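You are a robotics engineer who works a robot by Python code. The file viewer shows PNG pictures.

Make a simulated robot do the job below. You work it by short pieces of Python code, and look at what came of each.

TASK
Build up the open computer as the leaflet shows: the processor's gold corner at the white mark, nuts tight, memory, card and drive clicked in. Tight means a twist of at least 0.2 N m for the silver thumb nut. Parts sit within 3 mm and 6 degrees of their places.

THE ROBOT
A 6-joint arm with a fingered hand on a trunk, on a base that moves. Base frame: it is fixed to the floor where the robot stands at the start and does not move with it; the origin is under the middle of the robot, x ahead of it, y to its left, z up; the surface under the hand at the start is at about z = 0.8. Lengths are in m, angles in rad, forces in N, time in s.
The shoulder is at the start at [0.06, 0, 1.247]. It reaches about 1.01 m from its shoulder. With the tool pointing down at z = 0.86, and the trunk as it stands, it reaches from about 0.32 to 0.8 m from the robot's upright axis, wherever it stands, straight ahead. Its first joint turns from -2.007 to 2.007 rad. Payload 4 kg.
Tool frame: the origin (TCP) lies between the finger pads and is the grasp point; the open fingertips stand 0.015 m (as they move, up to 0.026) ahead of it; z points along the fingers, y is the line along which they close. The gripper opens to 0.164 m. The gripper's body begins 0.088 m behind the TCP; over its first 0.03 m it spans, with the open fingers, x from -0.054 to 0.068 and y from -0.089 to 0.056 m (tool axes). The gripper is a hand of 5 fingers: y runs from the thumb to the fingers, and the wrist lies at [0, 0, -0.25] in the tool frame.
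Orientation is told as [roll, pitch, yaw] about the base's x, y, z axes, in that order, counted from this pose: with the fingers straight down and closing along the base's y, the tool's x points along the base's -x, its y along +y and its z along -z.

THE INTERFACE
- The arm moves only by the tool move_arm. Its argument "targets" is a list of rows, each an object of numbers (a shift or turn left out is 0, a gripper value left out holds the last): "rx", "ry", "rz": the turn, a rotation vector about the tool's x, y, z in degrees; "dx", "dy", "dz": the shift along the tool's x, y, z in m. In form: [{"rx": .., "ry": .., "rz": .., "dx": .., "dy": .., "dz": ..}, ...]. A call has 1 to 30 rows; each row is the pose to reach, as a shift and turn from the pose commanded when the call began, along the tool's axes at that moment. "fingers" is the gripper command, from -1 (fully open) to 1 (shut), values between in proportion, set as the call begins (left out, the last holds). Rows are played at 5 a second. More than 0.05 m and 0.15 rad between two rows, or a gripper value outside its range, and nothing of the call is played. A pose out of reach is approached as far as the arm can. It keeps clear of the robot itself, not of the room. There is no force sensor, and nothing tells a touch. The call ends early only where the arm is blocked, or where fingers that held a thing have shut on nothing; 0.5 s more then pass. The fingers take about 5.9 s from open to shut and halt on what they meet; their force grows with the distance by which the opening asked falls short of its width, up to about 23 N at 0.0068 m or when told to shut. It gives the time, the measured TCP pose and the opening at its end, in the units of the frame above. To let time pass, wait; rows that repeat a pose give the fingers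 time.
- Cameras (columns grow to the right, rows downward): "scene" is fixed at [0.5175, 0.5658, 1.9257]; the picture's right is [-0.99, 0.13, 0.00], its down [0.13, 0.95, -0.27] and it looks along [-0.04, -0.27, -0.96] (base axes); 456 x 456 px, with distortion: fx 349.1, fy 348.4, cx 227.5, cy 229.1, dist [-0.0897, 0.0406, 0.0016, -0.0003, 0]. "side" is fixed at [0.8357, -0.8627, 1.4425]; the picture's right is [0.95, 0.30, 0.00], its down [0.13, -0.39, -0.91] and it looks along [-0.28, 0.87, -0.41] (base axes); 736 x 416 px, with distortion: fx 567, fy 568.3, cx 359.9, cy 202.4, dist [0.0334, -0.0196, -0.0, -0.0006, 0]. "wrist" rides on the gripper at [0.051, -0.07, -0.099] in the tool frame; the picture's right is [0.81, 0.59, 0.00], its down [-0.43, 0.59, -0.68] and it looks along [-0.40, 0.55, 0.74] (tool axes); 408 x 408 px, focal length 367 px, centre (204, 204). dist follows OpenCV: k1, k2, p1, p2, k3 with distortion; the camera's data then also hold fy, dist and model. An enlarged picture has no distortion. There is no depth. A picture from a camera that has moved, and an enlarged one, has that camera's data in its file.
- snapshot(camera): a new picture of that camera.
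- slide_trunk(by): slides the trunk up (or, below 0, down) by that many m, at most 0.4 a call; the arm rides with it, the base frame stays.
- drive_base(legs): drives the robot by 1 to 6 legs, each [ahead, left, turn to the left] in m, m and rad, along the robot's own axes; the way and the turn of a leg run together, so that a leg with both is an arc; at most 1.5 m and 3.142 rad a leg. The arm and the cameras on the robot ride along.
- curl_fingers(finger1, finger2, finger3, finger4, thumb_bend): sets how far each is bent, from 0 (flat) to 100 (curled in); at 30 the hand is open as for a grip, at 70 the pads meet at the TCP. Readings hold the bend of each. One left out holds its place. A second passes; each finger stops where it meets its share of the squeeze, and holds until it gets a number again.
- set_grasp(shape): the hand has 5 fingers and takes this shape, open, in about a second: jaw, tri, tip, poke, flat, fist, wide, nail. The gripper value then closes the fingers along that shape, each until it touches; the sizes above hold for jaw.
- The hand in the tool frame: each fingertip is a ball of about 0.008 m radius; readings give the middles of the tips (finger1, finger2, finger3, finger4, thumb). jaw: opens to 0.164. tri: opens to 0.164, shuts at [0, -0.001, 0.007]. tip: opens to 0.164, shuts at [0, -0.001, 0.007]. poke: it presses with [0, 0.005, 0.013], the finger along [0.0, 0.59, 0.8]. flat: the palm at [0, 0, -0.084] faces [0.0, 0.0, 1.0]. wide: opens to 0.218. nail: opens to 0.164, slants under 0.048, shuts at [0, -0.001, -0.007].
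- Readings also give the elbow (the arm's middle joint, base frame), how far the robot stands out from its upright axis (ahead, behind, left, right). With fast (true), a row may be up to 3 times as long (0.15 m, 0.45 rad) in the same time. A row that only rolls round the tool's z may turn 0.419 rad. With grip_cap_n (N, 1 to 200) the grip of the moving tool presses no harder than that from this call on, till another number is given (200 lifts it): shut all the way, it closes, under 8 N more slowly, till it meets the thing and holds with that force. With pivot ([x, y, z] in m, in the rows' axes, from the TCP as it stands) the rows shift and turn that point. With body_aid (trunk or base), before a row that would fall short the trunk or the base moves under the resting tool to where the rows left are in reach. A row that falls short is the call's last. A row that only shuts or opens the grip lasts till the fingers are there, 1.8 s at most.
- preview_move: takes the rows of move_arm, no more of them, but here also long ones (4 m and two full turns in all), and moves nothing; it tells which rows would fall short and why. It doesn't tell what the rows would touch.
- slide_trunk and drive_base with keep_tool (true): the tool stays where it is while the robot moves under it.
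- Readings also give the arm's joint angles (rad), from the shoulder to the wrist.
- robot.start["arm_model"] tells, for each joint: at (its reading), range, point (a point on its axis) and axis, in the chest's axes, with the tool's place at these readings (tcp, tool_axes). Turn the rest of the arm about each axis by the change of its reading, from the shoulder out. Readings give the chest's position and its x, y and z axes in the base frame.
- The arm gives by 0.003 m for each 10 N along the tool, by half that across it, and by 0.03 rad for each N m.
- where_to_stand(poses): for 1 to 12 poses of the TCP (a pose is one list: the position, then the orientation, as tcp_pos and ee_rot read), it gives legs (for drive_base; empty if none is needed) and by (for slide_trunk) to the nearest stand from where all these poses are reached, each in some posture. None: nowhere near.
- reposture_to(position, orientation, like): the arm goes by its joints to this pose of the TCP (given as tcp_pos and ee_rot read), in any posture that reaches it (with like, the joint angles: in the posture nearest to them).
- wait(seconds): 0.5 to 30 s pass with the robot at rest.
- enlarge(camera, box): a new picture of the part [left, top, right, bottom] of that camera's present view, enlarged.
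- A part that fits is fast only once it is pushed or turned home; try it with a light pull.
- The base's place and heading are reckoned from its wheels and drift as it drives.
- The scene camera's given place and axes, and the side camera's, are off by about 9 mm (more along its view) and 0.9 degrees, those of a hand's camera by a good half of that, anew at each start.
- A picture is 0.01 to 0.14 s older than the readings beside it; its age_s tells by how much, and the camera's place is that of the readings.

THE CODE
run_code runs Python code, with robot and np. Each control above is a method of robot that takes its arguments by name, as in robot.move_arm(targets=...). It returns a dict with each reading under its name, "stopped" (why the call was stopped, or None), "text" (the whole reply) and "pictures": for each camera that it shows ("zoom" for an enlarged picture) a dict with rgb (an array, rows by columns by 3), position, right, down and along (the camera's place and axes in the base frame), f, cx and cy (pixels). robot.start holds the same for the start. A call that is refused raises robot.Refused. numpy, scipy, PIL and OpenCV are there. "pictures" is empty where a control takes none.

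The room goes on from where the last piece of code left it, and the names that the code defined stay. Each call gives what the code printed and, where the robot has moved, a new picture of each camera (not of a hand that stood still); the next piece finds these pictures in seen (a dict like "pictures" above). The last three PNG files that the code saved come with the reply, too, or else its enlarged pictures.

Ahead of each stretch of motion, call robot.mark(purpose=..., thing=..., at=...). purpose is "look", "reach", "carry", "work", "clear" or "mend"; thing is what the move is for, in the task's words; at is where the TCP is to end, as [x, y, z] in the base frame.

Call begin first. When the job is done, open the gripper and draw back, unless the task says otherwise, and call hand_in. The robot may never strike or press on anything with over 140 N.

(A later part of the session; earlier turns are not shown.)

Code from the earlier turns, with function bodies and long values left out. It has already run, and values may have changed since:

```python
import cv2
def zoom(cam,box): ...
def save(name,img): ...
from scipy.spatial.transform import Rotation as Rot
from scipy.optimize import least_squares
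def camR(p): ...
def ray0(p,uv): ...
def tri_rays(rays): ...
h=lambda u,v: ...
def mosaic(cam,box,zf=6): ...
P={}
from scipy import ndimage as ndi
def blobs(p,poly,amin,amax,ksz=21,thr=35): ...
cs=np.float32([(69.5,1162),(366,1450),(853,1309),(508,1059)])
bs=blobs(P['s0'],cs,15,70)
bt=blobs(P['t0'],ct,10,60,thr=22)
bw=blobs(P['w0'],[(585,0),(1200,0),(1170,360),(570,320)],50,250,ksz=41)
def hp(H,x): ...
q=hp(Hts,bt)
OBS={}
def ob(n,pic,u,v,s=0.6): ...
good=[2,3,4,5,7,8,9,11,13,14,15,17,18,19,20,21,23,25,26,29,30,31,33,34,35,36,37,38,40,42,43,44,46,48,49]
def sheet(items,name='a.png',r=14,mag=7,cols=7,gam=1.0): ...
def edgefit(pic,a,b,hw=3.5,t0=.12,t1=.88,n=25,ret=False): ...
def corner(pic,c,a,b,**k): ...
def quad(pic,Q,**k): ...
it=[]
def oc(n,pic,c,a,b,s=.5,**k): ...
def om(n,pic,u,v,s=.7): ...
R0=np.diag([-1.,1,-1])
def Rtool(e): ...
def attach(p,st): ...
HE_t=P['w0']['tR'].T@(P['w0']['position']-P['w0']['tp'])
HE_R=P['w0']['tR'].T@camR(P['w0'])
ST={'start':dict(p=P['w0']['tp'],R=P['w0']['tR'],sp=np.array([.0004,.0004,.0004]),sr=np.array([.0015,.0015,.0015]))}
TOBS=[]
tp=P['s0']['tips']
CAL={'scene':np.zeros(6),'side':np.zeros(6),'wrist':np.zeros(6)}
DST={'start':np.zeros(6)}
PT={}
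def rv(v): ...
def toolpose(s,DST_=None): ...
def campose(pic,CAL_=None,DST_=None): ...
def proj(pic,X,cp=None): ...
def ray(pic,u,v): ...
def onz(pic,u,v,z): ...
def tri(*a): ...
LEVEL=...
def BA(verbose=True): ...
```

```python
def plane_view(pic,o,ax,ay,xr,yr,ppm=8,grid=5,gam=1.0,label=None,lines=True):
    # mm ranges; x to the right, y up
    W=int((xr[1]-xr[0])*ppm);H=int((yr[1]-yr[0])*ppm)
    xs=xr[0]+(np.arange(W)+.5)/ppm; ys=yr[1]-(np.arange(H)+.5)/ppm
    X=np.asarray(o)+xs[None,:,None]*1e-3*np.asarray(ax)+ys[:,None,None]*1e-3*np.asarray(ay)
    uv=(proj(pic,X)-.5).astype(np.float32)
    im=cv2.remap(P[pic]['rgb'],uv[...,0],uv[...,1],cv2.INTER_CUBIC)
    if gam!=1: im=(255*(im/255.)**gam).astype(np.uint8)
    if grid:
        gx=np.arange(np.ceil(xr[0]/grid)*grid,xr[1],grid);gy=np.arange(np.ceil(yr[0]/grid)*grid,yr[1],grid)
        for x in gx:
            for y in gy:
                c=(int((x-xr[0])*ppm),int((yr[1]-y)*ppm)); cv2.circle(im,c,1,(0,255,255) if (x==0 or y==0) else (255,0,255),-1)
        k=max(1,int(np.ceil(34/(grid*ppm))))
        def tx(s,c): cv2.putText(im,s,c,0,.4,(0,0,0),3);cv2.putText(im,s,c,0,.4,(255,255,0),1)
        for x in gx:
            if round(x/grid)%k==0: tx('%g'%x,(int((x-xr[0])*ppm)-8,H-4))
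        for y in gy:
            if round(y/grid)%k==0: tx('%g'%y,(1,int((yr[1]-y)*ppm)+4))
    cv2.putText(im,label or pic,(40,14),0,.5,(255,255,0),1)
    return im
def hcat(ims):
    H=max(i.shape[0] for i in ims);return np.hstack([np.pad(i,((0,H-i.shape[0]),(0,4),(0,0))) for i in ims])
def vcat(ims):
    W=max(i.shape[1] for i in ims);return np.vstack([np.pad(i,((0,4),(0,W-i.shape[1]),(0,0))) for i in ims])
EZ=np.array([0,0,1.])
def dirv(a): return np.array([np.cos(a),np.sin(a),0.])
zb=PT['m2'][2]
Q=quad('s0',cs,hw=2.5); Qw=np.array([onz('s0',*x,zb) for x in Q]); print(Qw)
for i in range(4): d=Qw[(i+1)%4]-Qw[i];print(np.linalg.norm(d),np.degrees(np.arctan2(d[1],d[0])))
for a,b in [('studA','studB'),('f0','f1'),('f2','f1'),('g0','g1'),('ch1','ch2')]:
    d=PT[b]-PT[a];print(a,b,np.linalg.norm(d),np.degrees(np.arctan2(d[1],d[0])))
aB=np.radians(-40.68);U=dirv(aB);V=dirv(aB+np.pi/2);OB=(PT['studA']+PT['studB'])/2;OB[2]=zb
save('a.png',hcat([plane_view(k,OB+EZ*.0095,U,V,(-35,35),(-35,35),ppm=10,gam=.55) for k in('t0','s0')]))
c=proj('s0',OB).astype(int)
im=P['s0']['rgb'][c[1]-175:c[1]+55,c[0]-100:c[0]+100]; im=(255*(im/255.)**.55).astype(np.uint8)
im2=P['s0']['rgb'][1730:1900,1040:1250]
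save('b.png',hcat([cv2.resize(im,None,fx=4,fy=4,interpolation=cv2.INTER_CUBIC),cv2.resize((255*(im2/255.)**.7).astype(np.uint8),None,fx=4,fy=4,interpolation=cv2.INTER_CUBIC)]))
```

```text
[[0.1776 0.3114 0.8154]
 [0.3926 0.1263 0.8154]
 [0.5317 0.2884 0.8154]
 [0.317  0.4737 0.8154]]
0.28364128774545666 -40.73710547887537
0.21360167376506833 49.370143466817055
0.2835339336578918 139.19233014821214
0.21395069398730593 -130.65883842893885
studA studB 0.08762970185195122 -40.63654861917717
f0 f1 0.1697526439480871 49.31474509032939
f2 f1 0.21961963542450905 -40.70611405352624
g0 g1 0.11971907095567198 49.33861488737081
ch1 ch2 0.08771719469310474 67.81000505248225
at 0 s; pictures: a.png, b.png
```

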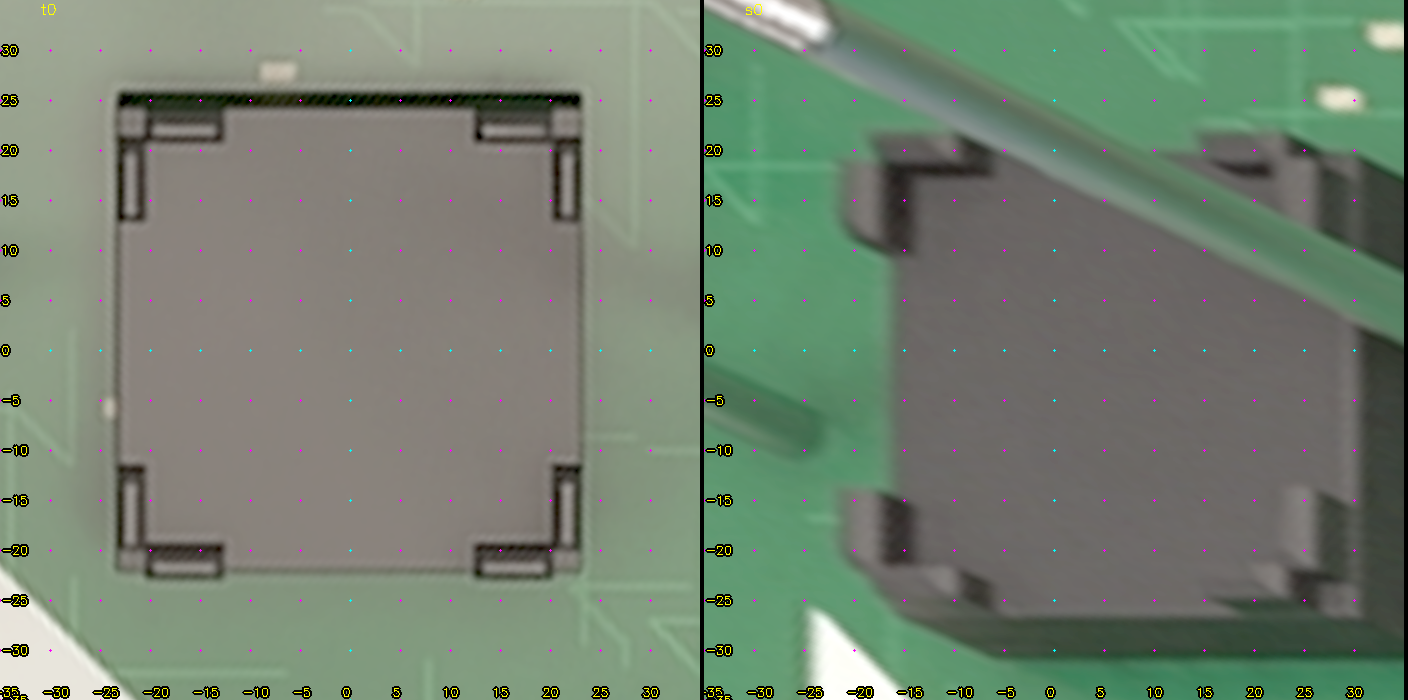

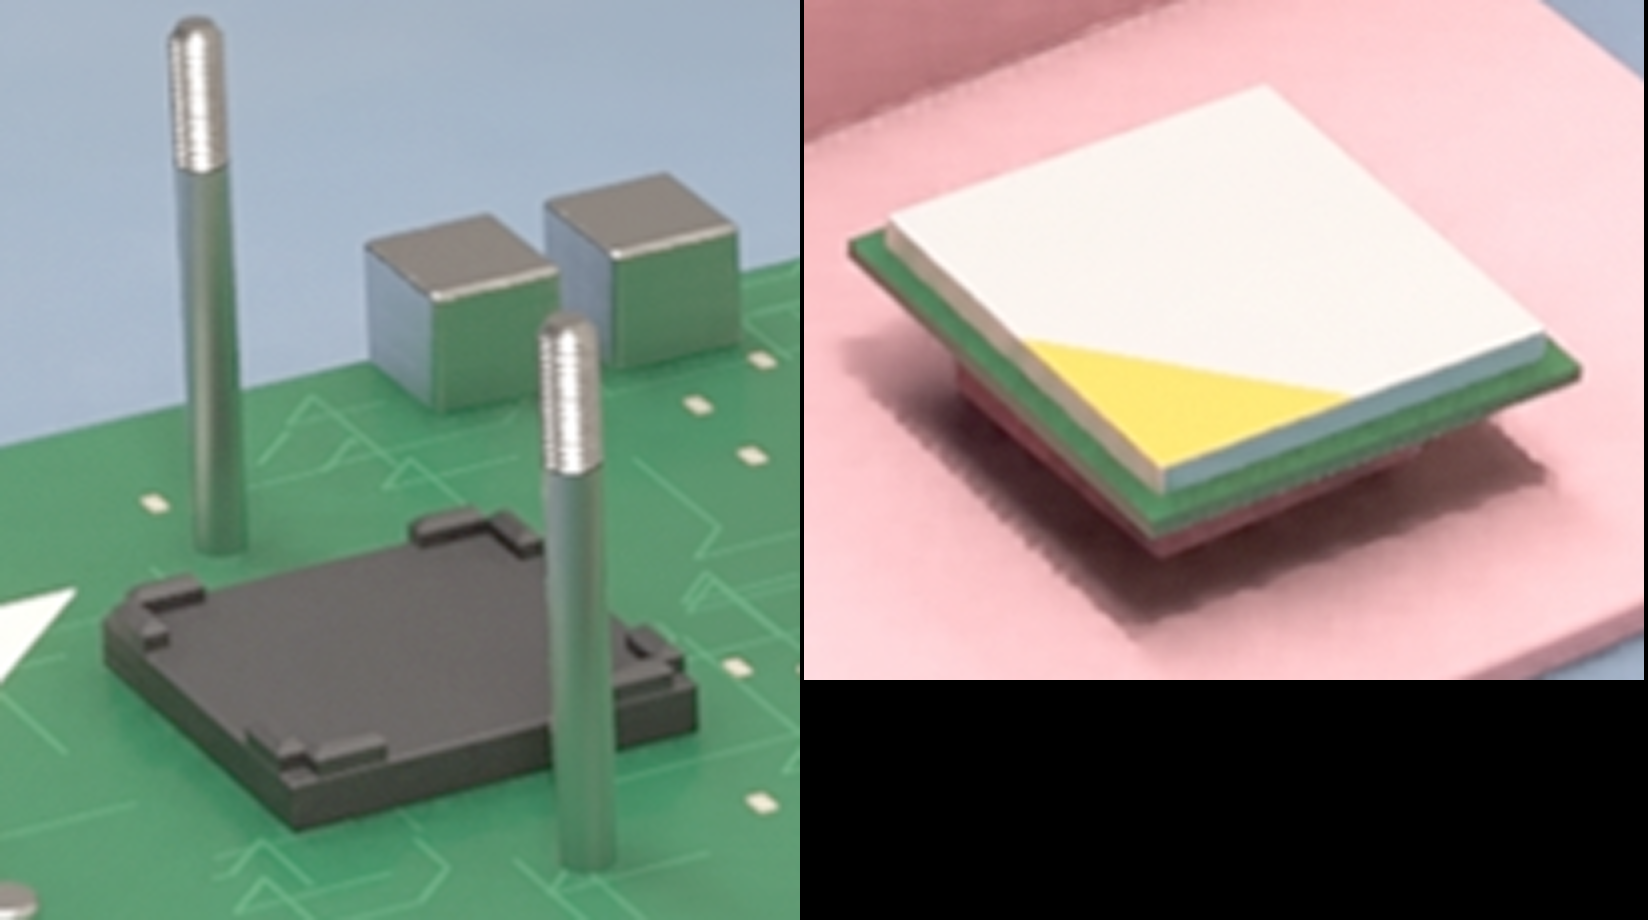

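```python
z=zoom('wrist',[160,290,240,370])['rgb']
g=lambda im,y=.6:(255*(im/255.)**y).astype(np.uint8)
up=lambda im,k:cv2.resize(im,None,fx=k,fy=k,interpolation=cv2.INTER_CUBIC)
save('a.png',hcat([up(g(z),2),up(g(P['s0']['rgb'][700:830,355:450],.8),5),up(g(P['s0']['rgb'][750:880,815:910],.8),5)]))
# table edges and legs
for u,v in [(152,123),(448,298),(43,256),(372,455)]:
    p=robot.start['pictures']['scene']
    x=cv2.undistortPoints(np.float64([[[u,v]]]),np.array([[p['f'],0,p['cx']],[0,p['fy'],p['cy']],[0,0,1]]),p['dist']).ravel()
    X=onz('t0',x[0]*P['t0']['f']+P['t0']['cx'],x[1]*P['t0']['f']+P['t0']['cy'],.8);print(X,X@U,X@V)
print(OB,OB@U,OB@V)
print('leaflet top',tri(('s0',1272,592),('t0',236,1048)),'bottom',tri(('s0',946,1255),('t0',476,852)))
save('b.png',up(g(robot.start['pictures']['side']['rgb'],.55),2))
```

```text
[ 0.6945 -0.2215  0.8   ] 0.6710982105491076 0.2846873247357803
[-0.2145  0.5532  0.8   ] -0.5232499763447677 0.2796776238792389
[1.0935 0.2401 0.8   ] 0.6727834232568848 0.894826429731317
[0.1414 0.9599 0.8   ] -0.5184423880234567 0.8201138122587617
[0.2881 0.318  0.8154] 0.011214938428553756 0.42891239595845376
leaflet top (array([0.6472, 0.4785, 1.0641]), [np.float64(0.00047205915034173634), np.float64(0.00047205915034193274)]) bottom (array([0.5502, 0.3654, 0.8045]), [np.float64(0.0004596165068588391), np.float64(0.00045961650685908437)])
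at 0 s; pictures: a.png, b.png
```

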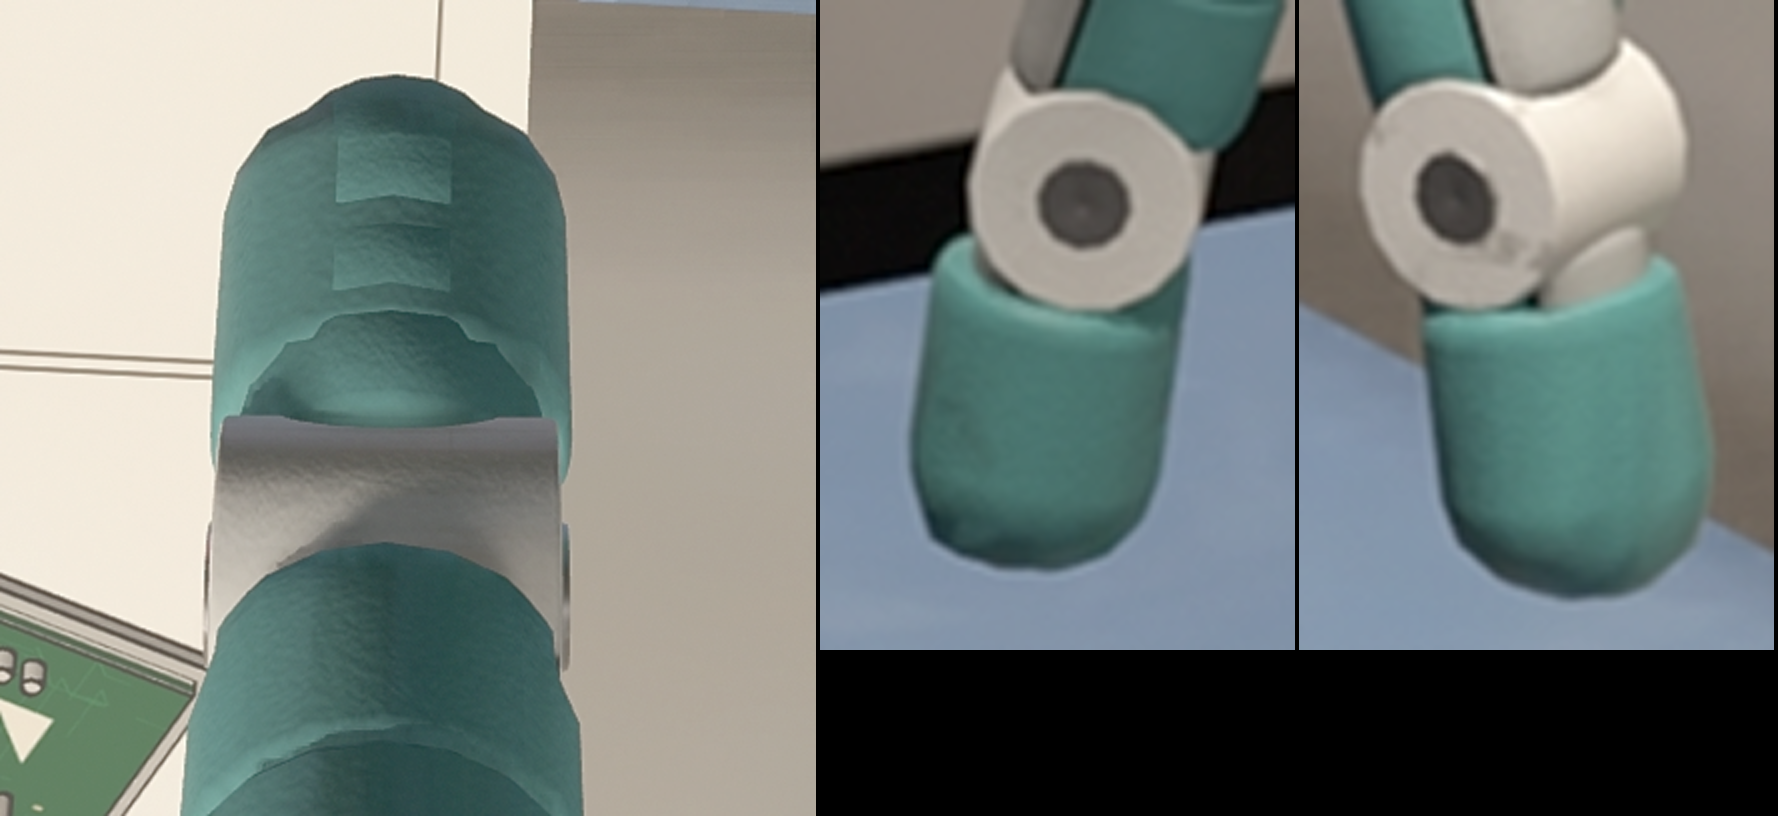

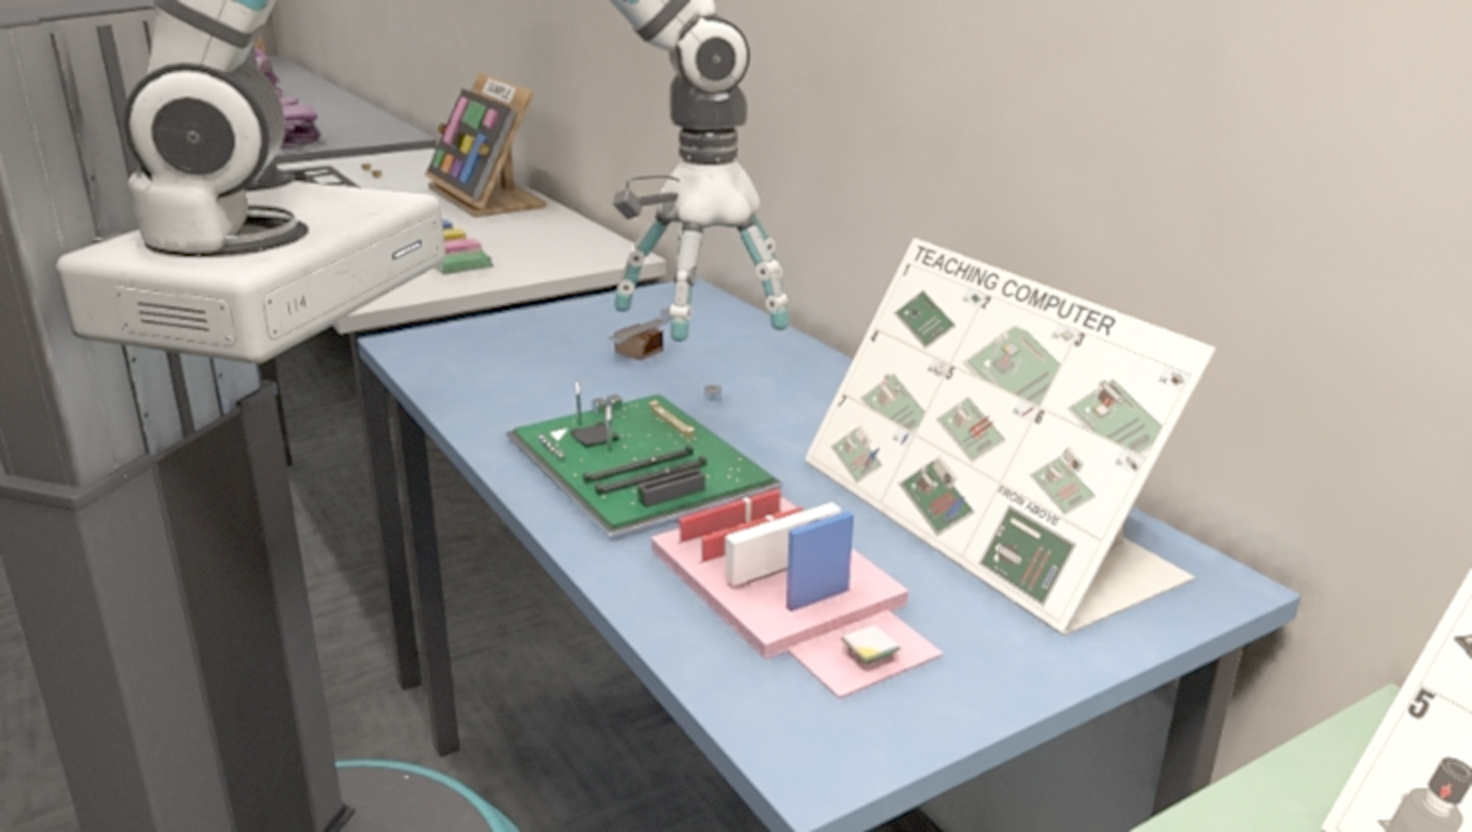

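```python
def B(X): X=np.asarray(X)-OB; return np.stack([X@U,X@V,X[...,2]],-1)*1000
def Wd(u,v,z=0): return OB+(u*U+v*V+z*EZ)/1000
def ts(n,s,t):
    X,e=tri(('s0',*s),('t0',*t));print(n,np.round(B(X),1),'err %.2f'%(e[0]*1000));return X
qs=quad('s0',[(1131,1845.5),(1226,1812),(1156.5,1751),(1061,1784.5)],hw=2); qt=quad('t0',[(148.5,232),(109,278),(155.5,307.5),(195,262)],hw=2)
for i in range(4): ob(f'cpu{i}','s0',*qs[i],.7);ob(f'cpu{i}','t0',*qt[i],.7);ts(f'cpu{i}',qs[i],qt[i])
for n,s,t in [('ram1 far',(868,1348),(427.5,559)),('ram2 far',(938,1400),(361,517)),('card near',(717,1490),(405,270)),('card far',(1041,1392),(270,450)),('drive near',(904,1472),(277,233)),('drive far',(1083,1416),(203,332)),
  ('slot1 near',(290,1297),(837,517)),('slot1 far',(596,1217),(705,717)),('slot2 near',(327,1332),(787,487)),('slot2 far',(637,1248),(655,684)),('cs0',(492,1085),(896,892)),('cs1',(599,1163),(747,797)),('key1',(491,1253.5),(752.5,646)),('key2',(531,1286.5),(702.5,614.5)),('ckey',(513,1108),(865,874)),('cap0',(153,1185),(1031,631)),('cap5',(213,1241),(937.5,574)),('io0',(327,1077),(1013,829)),('io1',(373,1068),(992,863))]: ts(n,s,t)
for n in ['studA','studB','nut1','nut2','ch1','ch2','f0','f1','f2','g0','g1','r1','r2','tr0']: print(n,np.round(B(PT[n]),1))
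print(robot.where_to_stand(poses=[[0.70,0.0,0.83,0,0,0],[0.212,0.793,0.82,0,0,0],[0.212,0.793,0.95,0,0,0],[0.255,0.346,0.85,0,0,0],[0.255,0.346,1.0,0,0,0],[0.4,0.19,0.85,0,0,0]]))
```

```text
cpu0 [536.8   9.8   4.7] err 0.04
cpu1 [538.3  45.2   4.7] err 0.09
cpu2 [502.6  46.8   4.9] err 0.05
cpu3 [501.1  10.9   4.9] err 0.08
ram1 far [276.3  91.9  28.9] err 0.18
ram2 far [321.   91.7  28.8] err 0.01
card near [375.5 -35.   58.9] err 0.42
card far [376.3  93.9  58.1] err 0.16
drive near [436.6  -5.   87.6] err 0.62
drive far [436.1  64.6  86.7] err 0.36
slot1 near [101.6 -58.8  11.8] err 0.07
slot1 far [101.7  78.9  11. ] err 0.58
slot2 near [134.5 -58.8  11.6] err 0.10
slot2 far [134.7  78.4  11.5] err 0.43
cs0 [-34.7 104.5  11.3] err 0.10
cs1 [ 59.1 104.5  11.7] err 0.10
key1 [101.8  29.8   7.4] err 0.19
key2 [134.7  29.6   7.4] err 0.15
ckey [-15.9 104.6   7.5] err 0.04
cap0 [-23.1 -61.9   8.6] err 0.14
cap5 [ 37.1 -62.    8.8] err 0.14
io0 [-69.8  41.7  15.9] err 0.48
io1 [-69.5  63.8  15.4] err 0.25
studA [-43.8  -0.   61.3]
studB [43.8  0.  61.3]
nut1 [-57.7 209.5   0.2]
nut2 [-367.2  310.2    0.2]
ch1 [-250.4  161.6   22.2]
ch2 [-278.2  244.8   22.2]
f0 [471.2 -55.3   1.7]
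f1 [471.2 114.4   1.7]
f2 [251.6 114.5   1.7]
g0 [551.1 -30.4 -12.6]
g1 [551.1  89.3 -12.6]
r1 [276.3  49.6  29. ]
r2 [321.3  49.6  29.1]
tr0 [-42.1 -42.1  -0.3]
{'stopped': None, 'text': 'legs: [[0.0, 0.075, 0.0], [0.0, 0.0, 0.524]]\nby: -0.1', 'legs': [[0.0, 0.075, 0.0], [0.0, 0.0, 0.524]], 'by': -0.1, 'pictures': {}}
at 0 s; pictures: scene, wrist, side
```

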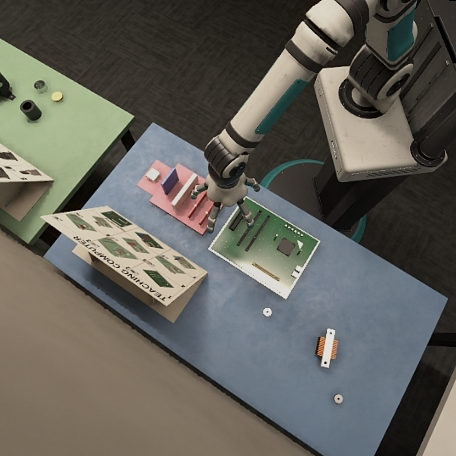

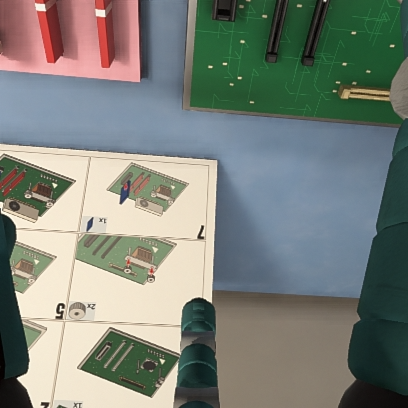

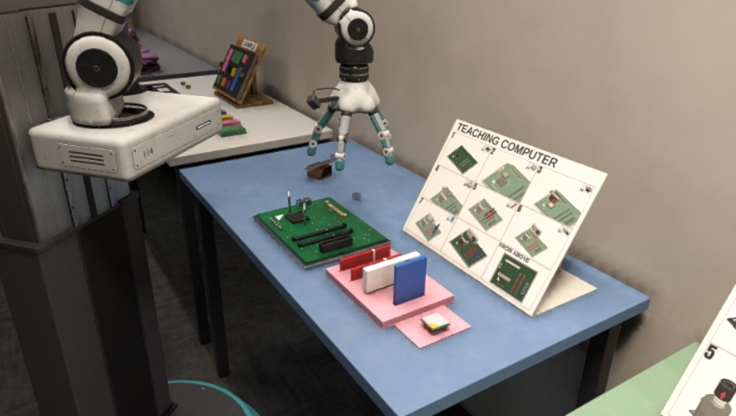

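```python
def show(r):
    print({k:r[k] for k in ('stopped','clock','tcp_pos','ee_rot','grip_width','bend','joint angles') if k in r}); print(np.round(np.array(r['fingertips'])*1000,1).tolist())
robot.mark(purpose='reach',thing='processor',at=[0.70,0.0,0.835])
r=robot.drive_base(legs=[[-0.009,0.085,0.75]],keep_tool=True)
print(r['text']); last=r
```

```text
clock: 6.4
tcp_pos: [0.4675, 0.2254, 1.0523]
ee_rot: [-0.004, 0.002, 0.007]
grip_width: 0.164
shape: jaw
bend: [30.0, 30.0, 30.0, 30.0, 30.0]
fingertips: [[0.0855, -0.0285, 0.0071], [0.053, 0.0732, 0.0068], [-0.053, 0.0734, 0.0068], [-0.0849, -0.0282, 0.0068], [0.0001, -0.0907, 0.0076]]
joint angles: [0.518, 0.368, 0.0, 1.995, -0.002, 0.782, -1.342]
elbow: [0.1658, 0.1512, 1.5622]
trunk travel left (down, up): [-0.775, 0.215]
robot x, y, heading: [-0.038, 0.0704, 0.755]
stands out: [0.572, 0.348, 0.308, 0.326]
chest position: [-0.0391, 0.0739, 1.2479]
chest axes: [[0.7298, 0.6836, -0.0011], [-0.6836, 0.7298, -0.0003], [0.0006, 0.0009, 1.0]]
at 6 s; pictures: scene, wrist, side
```

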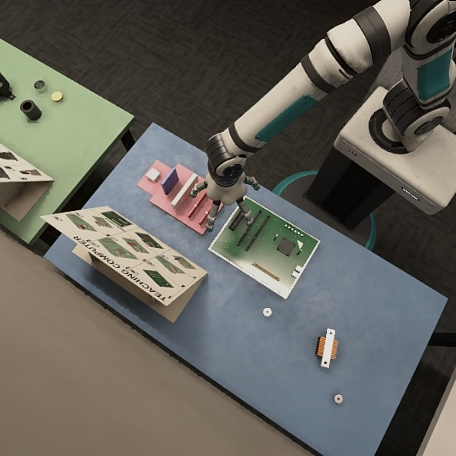

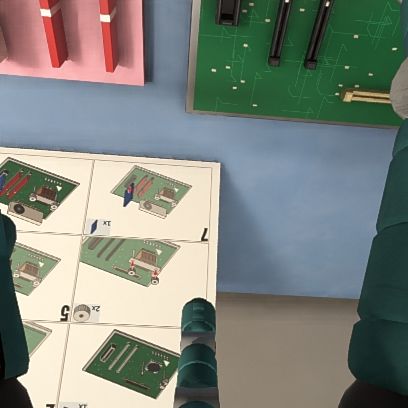

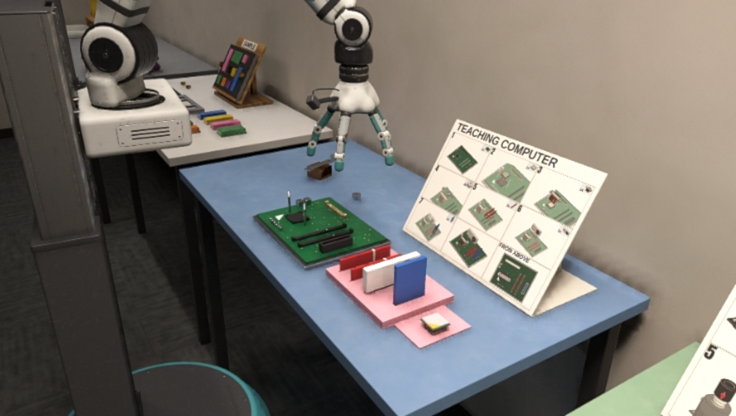

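```python
CAL['base']=np.zeros(6)
def toolpose(s,DST_=None,CAL_=None):
    d=(DST_ or DST).get(s,np.zeros(6)); p,R=ST[s]['p']+d[:3], rv(d[3:])@ST[s]['R']
    if s!='start': b=(CAL_ or CAL)['base']; Rb=rv(b[3:]); p=Rb@p+b[:3]; R=Rb@R
    return p,R
def campose(pic,CAL_=None,DST_=None):
    p=P[pic];c=(CAL_ or CAL)[p['cam']]
    if p['cam']=='wrist':
        tp,tR=toolpose(p['st'],DST_,CAL_); return tp+tR@(HE_t+c[:3]), tR@HE_R@rv(c[3:])
    if '_R' not in p: p['_R']=camR(p)
    return p['position']+c[:3], p['_R']@rv(c[3:])
DIST=[('f2','f1',.220,.0002),('f0','f1',.170,.0002),('g0','g1',.120,.0002),('studA','studB',.088,.0002),('ch1','ch2',.088,.0002)]
LEVEL.append(lambda n:n in('cpu0','cpu1','cpu2','cpu3'))
PRI={'scene':[.009]*3+[.016]*3,'side':[.009]*3+[.016]*3,'wrist':[.005]*3+[.009]*3,'base':[.005,.005,.0002,.0003,.0003,.02]}
def BA(verbose=True):
    names=[n for n in OBS if len(OBS[n])>1 or LEVEL[0](n)]
    for n in names:
        if n not in PT:
            PT[n]=tri(*[(k,u,v) for k,(u,v,s) in OBS[n].items()])[0] if len(OBS[n])>1 else [onz(k,u,v,.815) for k,(u,v,s) in OBS[n].items()][0]
    used={P[k]['st'] for n in names for k in OBS[n] if P[k]['cam']=='wrist'}|{P[t[0]]['st'] for t in TOBS}
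    sts=[s for s in ST if s in used];cams=list(CAL);N0=6*len(cams)
    bypic={}
    for i,n in enumerate(names):
        for k,(u,v,s) in OBS[n].items(): bypic.setdefault(k,[]).append((i,u,v,s))
    bypic={k:np.array(v) for k,v in bypic.items()}
    lv=[[i for i,n in enumerate(names) if f(n)] for f in LEVEL]; di=[(names.index(a),names.index(b),d,s) for a,b,d,s in DIST]
    def unpack(x):
        return {c:x[6*i:6*i+6] for i,c in enumerate(cams)},{s:x[N0+6*i:N0+6+6*i] for i,s in enumerate(sts)},x[N0+6*len(sts):].reshape(-1,3)
    def res(x,det=False):
        C,D,X=unpack(x);r=[];dd={}
        for k,a in bypic.items():
            e=proj(k,X[a[:,0].astype(int)],campose(k,C,D))-a[:,1:3];dd[k]=e;r.append((e/a[:,3:4]).ravel())
        te=[]
        for k,pt,u,v,s in TOBS:
            p_,R_=toolpose(P[k]['st'],D,C);e=proj(k,p_+R_@pt,campose(k,C,D))-(u,v);te.append(e);r.append(e/s)
        for l in lv:
            if len(l)>1: r.append((X[l,2]-X[l,2].mean())/.00005)
        r.append([(np.linalg.norm(X[a]-X[b])-d)/s for a,b,d,s in di])
        for c in cams: r.append(C[c]/PRI[c])
        for s in sts: r.append(D[s]/np.r_[ST[s]['sp'],ST[s]['sr']])
        return (dd,te) if det else np.concatenate(r)
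    x0=np.concatenate([CAL[c] for c in cams]+[DST.get(s,np.zeros(6)) for s in sts]+[PT[n] for n in names])
    sol=least_squares(res,x0,x_scale=.001,max_nfev=6); sol=least_squares(res,sol.x,x_scale=.001,loss='soft_l1',f_scale=2,max_nfev=12)
    C,D,X=unpack(sol.x);CAL.update(C);DST.update(D);PT.update(zip(names,X))
    if verbose:
        sd=np.sqrt(np.diag(np.linalg.pinv(sol.jac.T@sol.jac)))
        for i,c in enumerate(cams): print(c,np.round(C[c]*1000,2),'+-',np.round(sd[6*i:6*i+6]*1000,2))
        for s in sts: print(' ',s,np.round(D[s]*1000,2))
        dd,te=res(sol.x,True)
        print([(k,len(e),round(float(np.sqrt((e**2).sum(1).mean())),2),[(names[int(bypic[k][i,0])],round(float(np.linalg.norm(e[i])),1)) for i in np.where(np.linalg.norm(e,axis=1)/bypic[k][:,3]>3)[0]]) for k,e in dd.items()])
        print(np.round(te,1).tolist())
    reframe()
def reframe():
    global U,V,OB,aB,zb
    zb=PT['m2'][2]-.0002
    Qw=np.array([onz('s0',*x,zb) for x in Qboard]); an=[]
    for i in range(4): d=Qw[(i+1)%4]-Qw[i];an.append((np.arctan2(d[1],d[0])-i*np.pi/2+np.pi)%(2*np.pi)-np.pi)
    d=PT['f1']-PT['f2'];an.append(np.arctan2(d[1],d[0]))
    aB=np.mean(an);U=dirv(aB);V=dirv(aB+np.pi/2);OB=(PT['studA']+PT['studB'])/2;OB[2]=zb
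Qboard=quad('s0',cs,hw=2.5)
def state(name,r=None):
    r=r or last
    ST[name]=dict(p=np.array(r['tcp_pos'],float),R=Rtool(r['ee_rot']),sp=np.full(3,.0004),sr=np.full(3,.0015),tips=np.array(r['fingertips']),r={k:v for k,v in r.items() if k not in('pictures','text')},cmd=globals().get('CMD'))
def grab(name,cam,box=None,zf=None,key=None):
    k=key or {'wrist':'w','side':'s','scene':'t'}[cam]+name
    P[k]=mosaic(cam,box or [0,0,408,408],zf or (3 if cam=='wrist' else 6));P[k]['st']=name;return k
def fullpx(cam,X):
    pic={'side':'s0','scene':'t0'}[cam];p=robot.start['pictures'][cam];o,R=campose(pic)
    Y=(np.asarray(X)-o)@R
    return cv2.projectPoints(Y.reshape(1,1,3),np.zeros(3),np.zeros(3),np.array([[p['f'],0,p['cx']],[0,p['fy'],p['cy']],[0,0,1]]),p['dist'])[0].ravel()
def grabat(name,cam,X,w=None,h=None):
    c=fullpx(cam,X);w=w or (122 if cam=='side' else 76);h=h or (69 if cam=='side' else 76)
    return grab(name,cam,[c[0]-w/2,c[1]-h/2,c[0]+w/2,c[1]+h/2])
def marks(pic,tol=4.0,s=None):
    # find the board marks on a rectified view
    ppm=8;xr=(-85,205);yr=(-85,140);z=PT['m2'][2];o=OB.copy();o[2]=z
    im=plane_view(pic,o,U,V,xr,yr,ppm=ppm,grid=0,label=' ').astype(float)
    cand={};co,cR=campose(pic)
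    for n in PT:
        if not LEVEL[0](n) or (PT[n]-co)@cR[:,2]<.02: continue
        uv=proj(pic,PT[n]);H,W=P[pic]['rgb'].shape[:2]
        if not(18<uv[0]<W-18 and 18<uv[1]<H-18): continue
        b=B(PT[n]);cx=int((b[0]-xr[0])*ppm);cy=int((yr[1]-b[1])*ppm);k=int((tol+3.5)*ppm)
        if min(cx,cy)<k: continue
        t=im[cy-k:cy+k,cx-k:cx+k]
        green=(t[...,1]>t[...,0]*1.25)&(t[...,1]>t[...,2]*1.25)
        if green.mean()<.3: continue
        bg=np.median(t[...,0][green]);lab,nl=ndi.label((t[...,0]>bg+45)&(t[...,0]>t[...,1]*.85));best=None
        for i in range(1,nl+1):
            m=lab==i
            if not 3.5<m.sum()/ppm**2<11: continue
            md=ndi.binary_dilation(m,iterations=4);ring=ndi.binary_dilation(md,iterations=2)&~md
            if green[ring].mean()<.9: continue
            b0=np.median(t[...,0][ring]);w=np.clip(((t[...,0]-b0)/(np.median(t[...,0][m])-b0)-.25)/.5,0,1)*md
            yy,xx=ndi.center_of_mass(w);uu=xr[0]+(cx-k+xx+.5)/ppm;vv=yr[1]-(cy-k+yy+.5)/ppm
            d=np.hypot(uu-b[0],vv-b[1])
            if d<tol and(best is None or d<best[0]): best=(d,uu,vv,uu-b[0],vv-b[1],w.sum()/ppm**2)
        if best: cand[n]=best
    if not cand: print(pic,'no marks');return 0
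    a=np.array(list(cand.values()));med=np.median(a,0);cnt=0
    for n,c in cand.items():
        if np.hypot(c[3]-med[3],c[4]-med[4])<2 and abs(c[5]/med[5]-1)<.15:
            X=o+(c[1]*U+c[2]*V)/1000;d=np.linalg.norm(X-co)
            ob(n,pic,*proj(pic,X),s or max(.25,P[pic]['f']*4e-5/d));cnt+=1
    print(pic,cnt,'marks; offset',np.round(med[3:],2));return cnt
state('1');grab('1','wrist');marks('w1',tol=6)
x=proj('w1',PT['f2']);print(x)
BA()
```

```text
w1 14 marks; offset [-5.49  1.1   7.08]
[413.5661 248.2705]
scene [-7.82 -4.01 -3.69 15.46 -3.32 -4.66] +- [2.12 2.13 1.51 2.31 1.77 4.1 ]
side [-8.06  0.45  3.41  1.59  2.75 -5.02] +- [4.53 1.87 0.96 0.45 3.77 1.83]
wrist [ 1.12  1.16 -1.07  3.44  1.98 -7.53] +- [0.95 1.13 0.73 2.95 3.5  3.26]
base [ -0.18   0.75  -0.04  -0.01   0.03 -11.72] +- [0.9  1.23 0.19 0.3  0.29 2.13]
  start [ 0.03  0.    0.14 -0.57  0.31  0.21]
  1 [-0.    0.   -0.14  0.29 -0.21 -0.1 ]
[('t0', 55, 0.17, []), ('s0', 46, 0.14, []), ('w0', 18, 0.08, []), ('w1', 14, 0.04, [])]
[[1.6, 0.8], [-0.1, 0.8], [-2.9, -0.8], [1.5, -0.1], [-0.3, 0.4], [-0.5, -1.4], [-2.4, 0.2], [2.6, 2.6]]
at 6 s; pictures: 092_zoom.png, 093_zoom.png, 094_zoom.png
```

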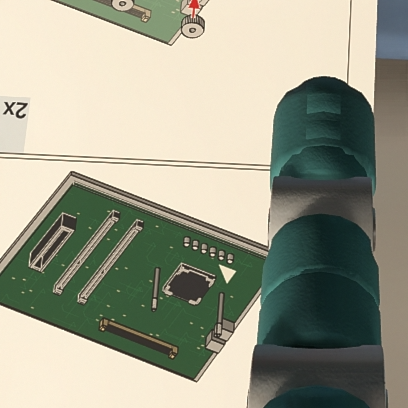

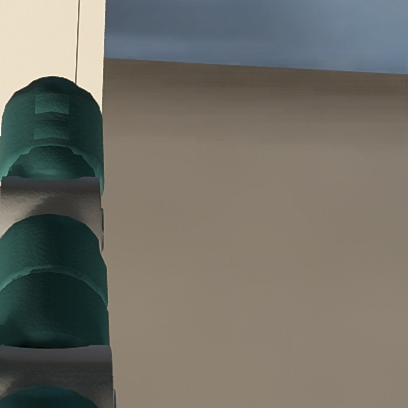

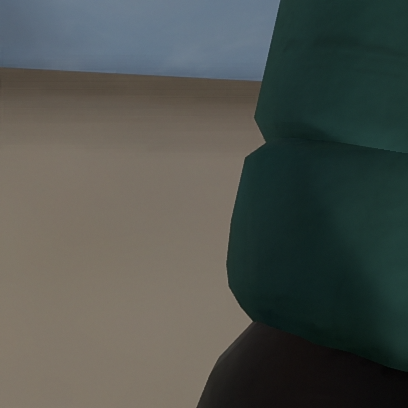

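```python
def nopic(): save('n.png',np.zeros((8,8,3)))
def Rpsi(psi): return Rtool([0,0,psi-np.pi/2])
def RB(deg): return Rpsi(aB+np.radians(deg))   # tool y at this angle from the board's U
def w2r(p,R): b=CAL['base'];Rb=rv(b[3:]);return Rb.T@(np.asarray(p)-b[:3]),Rb.T@R
def r2w(p,R): b=CAL['base'];Rb=rv(b[3:]);return Rb@np.asarray(p)+b[:3],Rb@R
def logR(R): return Rot.from_matrix(R).as_rotvec()
CMD=(np.array(last['tcp_pos']),Rtool(last['ee_rot'])); HIST=[]
def plan(wps,w=.14,sm=3.0):
    # wps: (pos,R,step per row) in the world frame
    K=[CMD];T=[0]
    for p,R,v in wps:
        p,R=w2r(p,R);T.append(T[-1]+max(np.linalg.norm(p-K[-1][0])/v,np.linalg.norm(logR(R@K[-1][1].T))/w,1e-3));K.append((p,R))
    n=int(np.ceil(T[-1]+sm*.8));ts=np.linspace(-sm/2*.8,T[-1]+sm/2*.8,n+1)[1:]
    off=np.linspace(-sm/2,sm/2,41);wt=np.hanning(41);wt/=wt.sum()
    def at(t):
        t=np.clip(t,0,T[-1]);i=min(np.searchsorted(T,t,side='right')-1,len(T)-2);a=(t-T[i])/(T[i+1]-T[i])
        return K[i][0]*(1-a)+K[i+1][0]*a, rv(a*logR(K[i+1][1]@K[i][1].T))@K[i][1]
    out=[]
    for t in ts:
        S=[at(t+o) for o in off];Rc=at(t)[1]
        out.append((sum(w_*s[0] for w_,s in zip(wt,S)), rv(sum(w_*logR(s[1]@Rc.T) for w_,s in zip(wt,S)))@Rc))
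    out[-1]=K[-1];return out
def torows(poses):
    rows=[]
    for p,R in poses:
        d=CMD[1].T@(p-CMD[0]);a=np.degrees(logR(CMD[1].T@R))
        rows.append(dict(zip(('dx','dy','dz','rx','ry','rz'),map(float,np.r_[d,a]))))
    return rows
def report(r):
    p,R=np.array(r['tcp_pos']),Rtool(r['ee_rot']);pw,Rw=r2w(p,R);Bm=np.stack([U,V,EZ])
    print('t',r['clock'],'stop',r['stopped'],'| B',np.round(B(pw),1),'psi %.2f'%np.degrees(np.arctan2(Rw[:,1]@V,Rw[:,1]@U)),'| meas-cmd',np.round(Bm@(p-CMD[0])*1000,1),np.round(Bm@logR(R@CMD[1].T)*1000,1),'| w',r['grip_width'],'bend',r['bend'],'q6',r['joint angles'][6],'trunk',r['trunk travel left (down, up)'][1])
def play(poses,fingers=None,cap=None,quiet=False):
    global CMD,last
    kw={}
    if fingers is not None: kw['fingers']=float(fingers)
    if cap is not None: kw['grip_cap_n']=float(cap)
    last=robot.move_arm(targets=torows(poses),**kw);CMD=poses[-1]
    HIST.append((CMD,{k:v for k,v in last.items() if k!='pictures'}))
    if not quiet or last['stopped']: report(last)
    if last['stopped']: print(last['text'])
    return last
def go(wps,fingers=None,cap=None,**k): return play(plan(wps,**k),fingers,cap)
def tips(): print('tips',np.round(np.array(last['fingertips'])*1000,1).tolist())
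C4=np.array([PT[f'cpu{i}'] for i in range(4)]);cpu=C4.mean(0)
def sqang(Q):
    an=[np.arctan2((Q[(i+1)%4]-Q[i])@V,(Q[(i+1)%4]-Q[i])@U) for i in range(4)];return np.degrees(np.angle(np.mean(np.exp(4j*np.array(an))))/4)
cpuA=sqang(C4);print(B(cpu),cpuA,cpu)
ps=plan([(cpu+EZ*.16,RB(180+cpuA),.04),(cpu+EZ*.075,RB(180+cpuA),.025)])
print(len(ps),robot.preview_move(targets=torows(ps))['text'])
robot.mark(purpose='reach',thing='processor',at=(cpu+EZ*.016).tolist())
last=robot.set_grasp(shape='tri');report(last);tips()
play(ps,fingers=0.2);tips()
```

```text
[520.6089  28.5035   4.9854] -2.278332188072971 [0.701  0.0002 0.8199]
14 every row is in reach
fingertips at the last pose, as now bent (base frame): [[0.664, -0.075, 0.888], [0.611, 0.016, 0.888], [0.682, 0.095, 0.888], [0.778, 0.05, 0.888], [0.767, -0.054, 0.888]]
t 7.3 stop None | B [202.1  44.7 237.3] psi 130.44 | meas-cmd [ 0.4 -0.2 -0.1] [0. 0. 0.] | w 0.164 bend [8.0, 30.0, 30.0, 8.0, 23.0] q6 -1.342 trunk 0.215
tips [[110.0, -35.9, -8.2], [53.0, 73.2, 6.8], [-53.0, 73.4, 6.8], [-110.5, -36.1, -8.3], [0.1, -90.7, 7.6]]
t 11.2 stop None | B [520.4  24.7  82.1] psi 177.71 | meas-cmd [-0.2 -3.8  2.1] [ 3.1  5.9 -0.3] | w 0.0654 bend [0.0, 54.0, 54.0, 0.0, 54.0] q6 -2.562 trunk 0.215
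tips [[111.7, -35.9, -9.7], [23.5, 33.0, 7.6], [-23.8, 32.6, 6.2], [-112.4, -36.7, -9.8], [-0.5, -40.6, 6.5]]
at 11 s; pictures: scene, wrist, side
```

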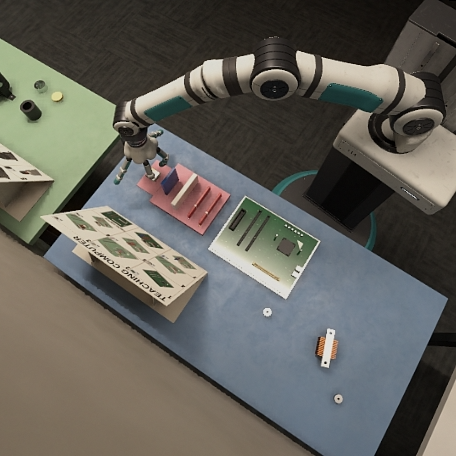

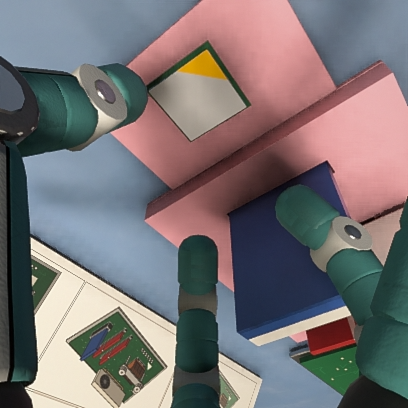

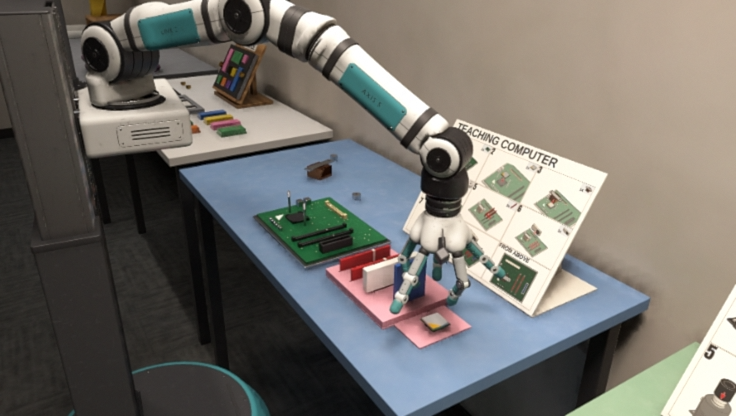

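```python
state('2');grab('2','wrist');tp_,tR_=toolpose('2');grabat('2','side',tp_+EZ*.02,150,150);grabat('2','scene',tp_)
def dots(pic,Xs,im=None,col=(0,255,255),rad=None):
    im=P[pic]['rgb'].copy() if im is None else im;o,R=campose(pic)
    for X in Xs:
        if (X-o)@R[:,2]<.01: continue
        u=proj(pic,X)-.5
        if np.abs(u).max()>5000: continue
        cv2.circle(im,(int(u[0]*16),int(u[1]*16)),24,col,-1,cv2.LINE_AA,4)
        if rad:
            d=X-o;D=np.linalg.norm(d);d/=D;a=np.cross(d,[.3,.5,.8]);a/=np.linalg.norm(a);b=np.cross(d,a);th=np.linspace(0,2*np.pi,40)
            c=proj(pic,X+rad/np.sqrt(1-(rad/D)**2)*(np.cos(th)[:,None]*a+np.sin(th)[:,None]*b))-.5
            cv2.polylines(im,[np.int32(c*16)],True,col,1,cv2.LINE_AA,4)
    return im
def tipsW(s): p,R=toolpose(s);return p+ST[s]['tips']@R.T
save('a.png',dots('w2',list(PT.values()),dots('w2',tipsW('2'),rad=.008),col=(255,0,255)))
save('b.png',hcat([dots('s2',tipsW('2'),rad=.008),up(dots('t2',tipsW('2'),rad=.008),1.6)]))
```

```text
at 11 s; pictures: a.png, b.png
```

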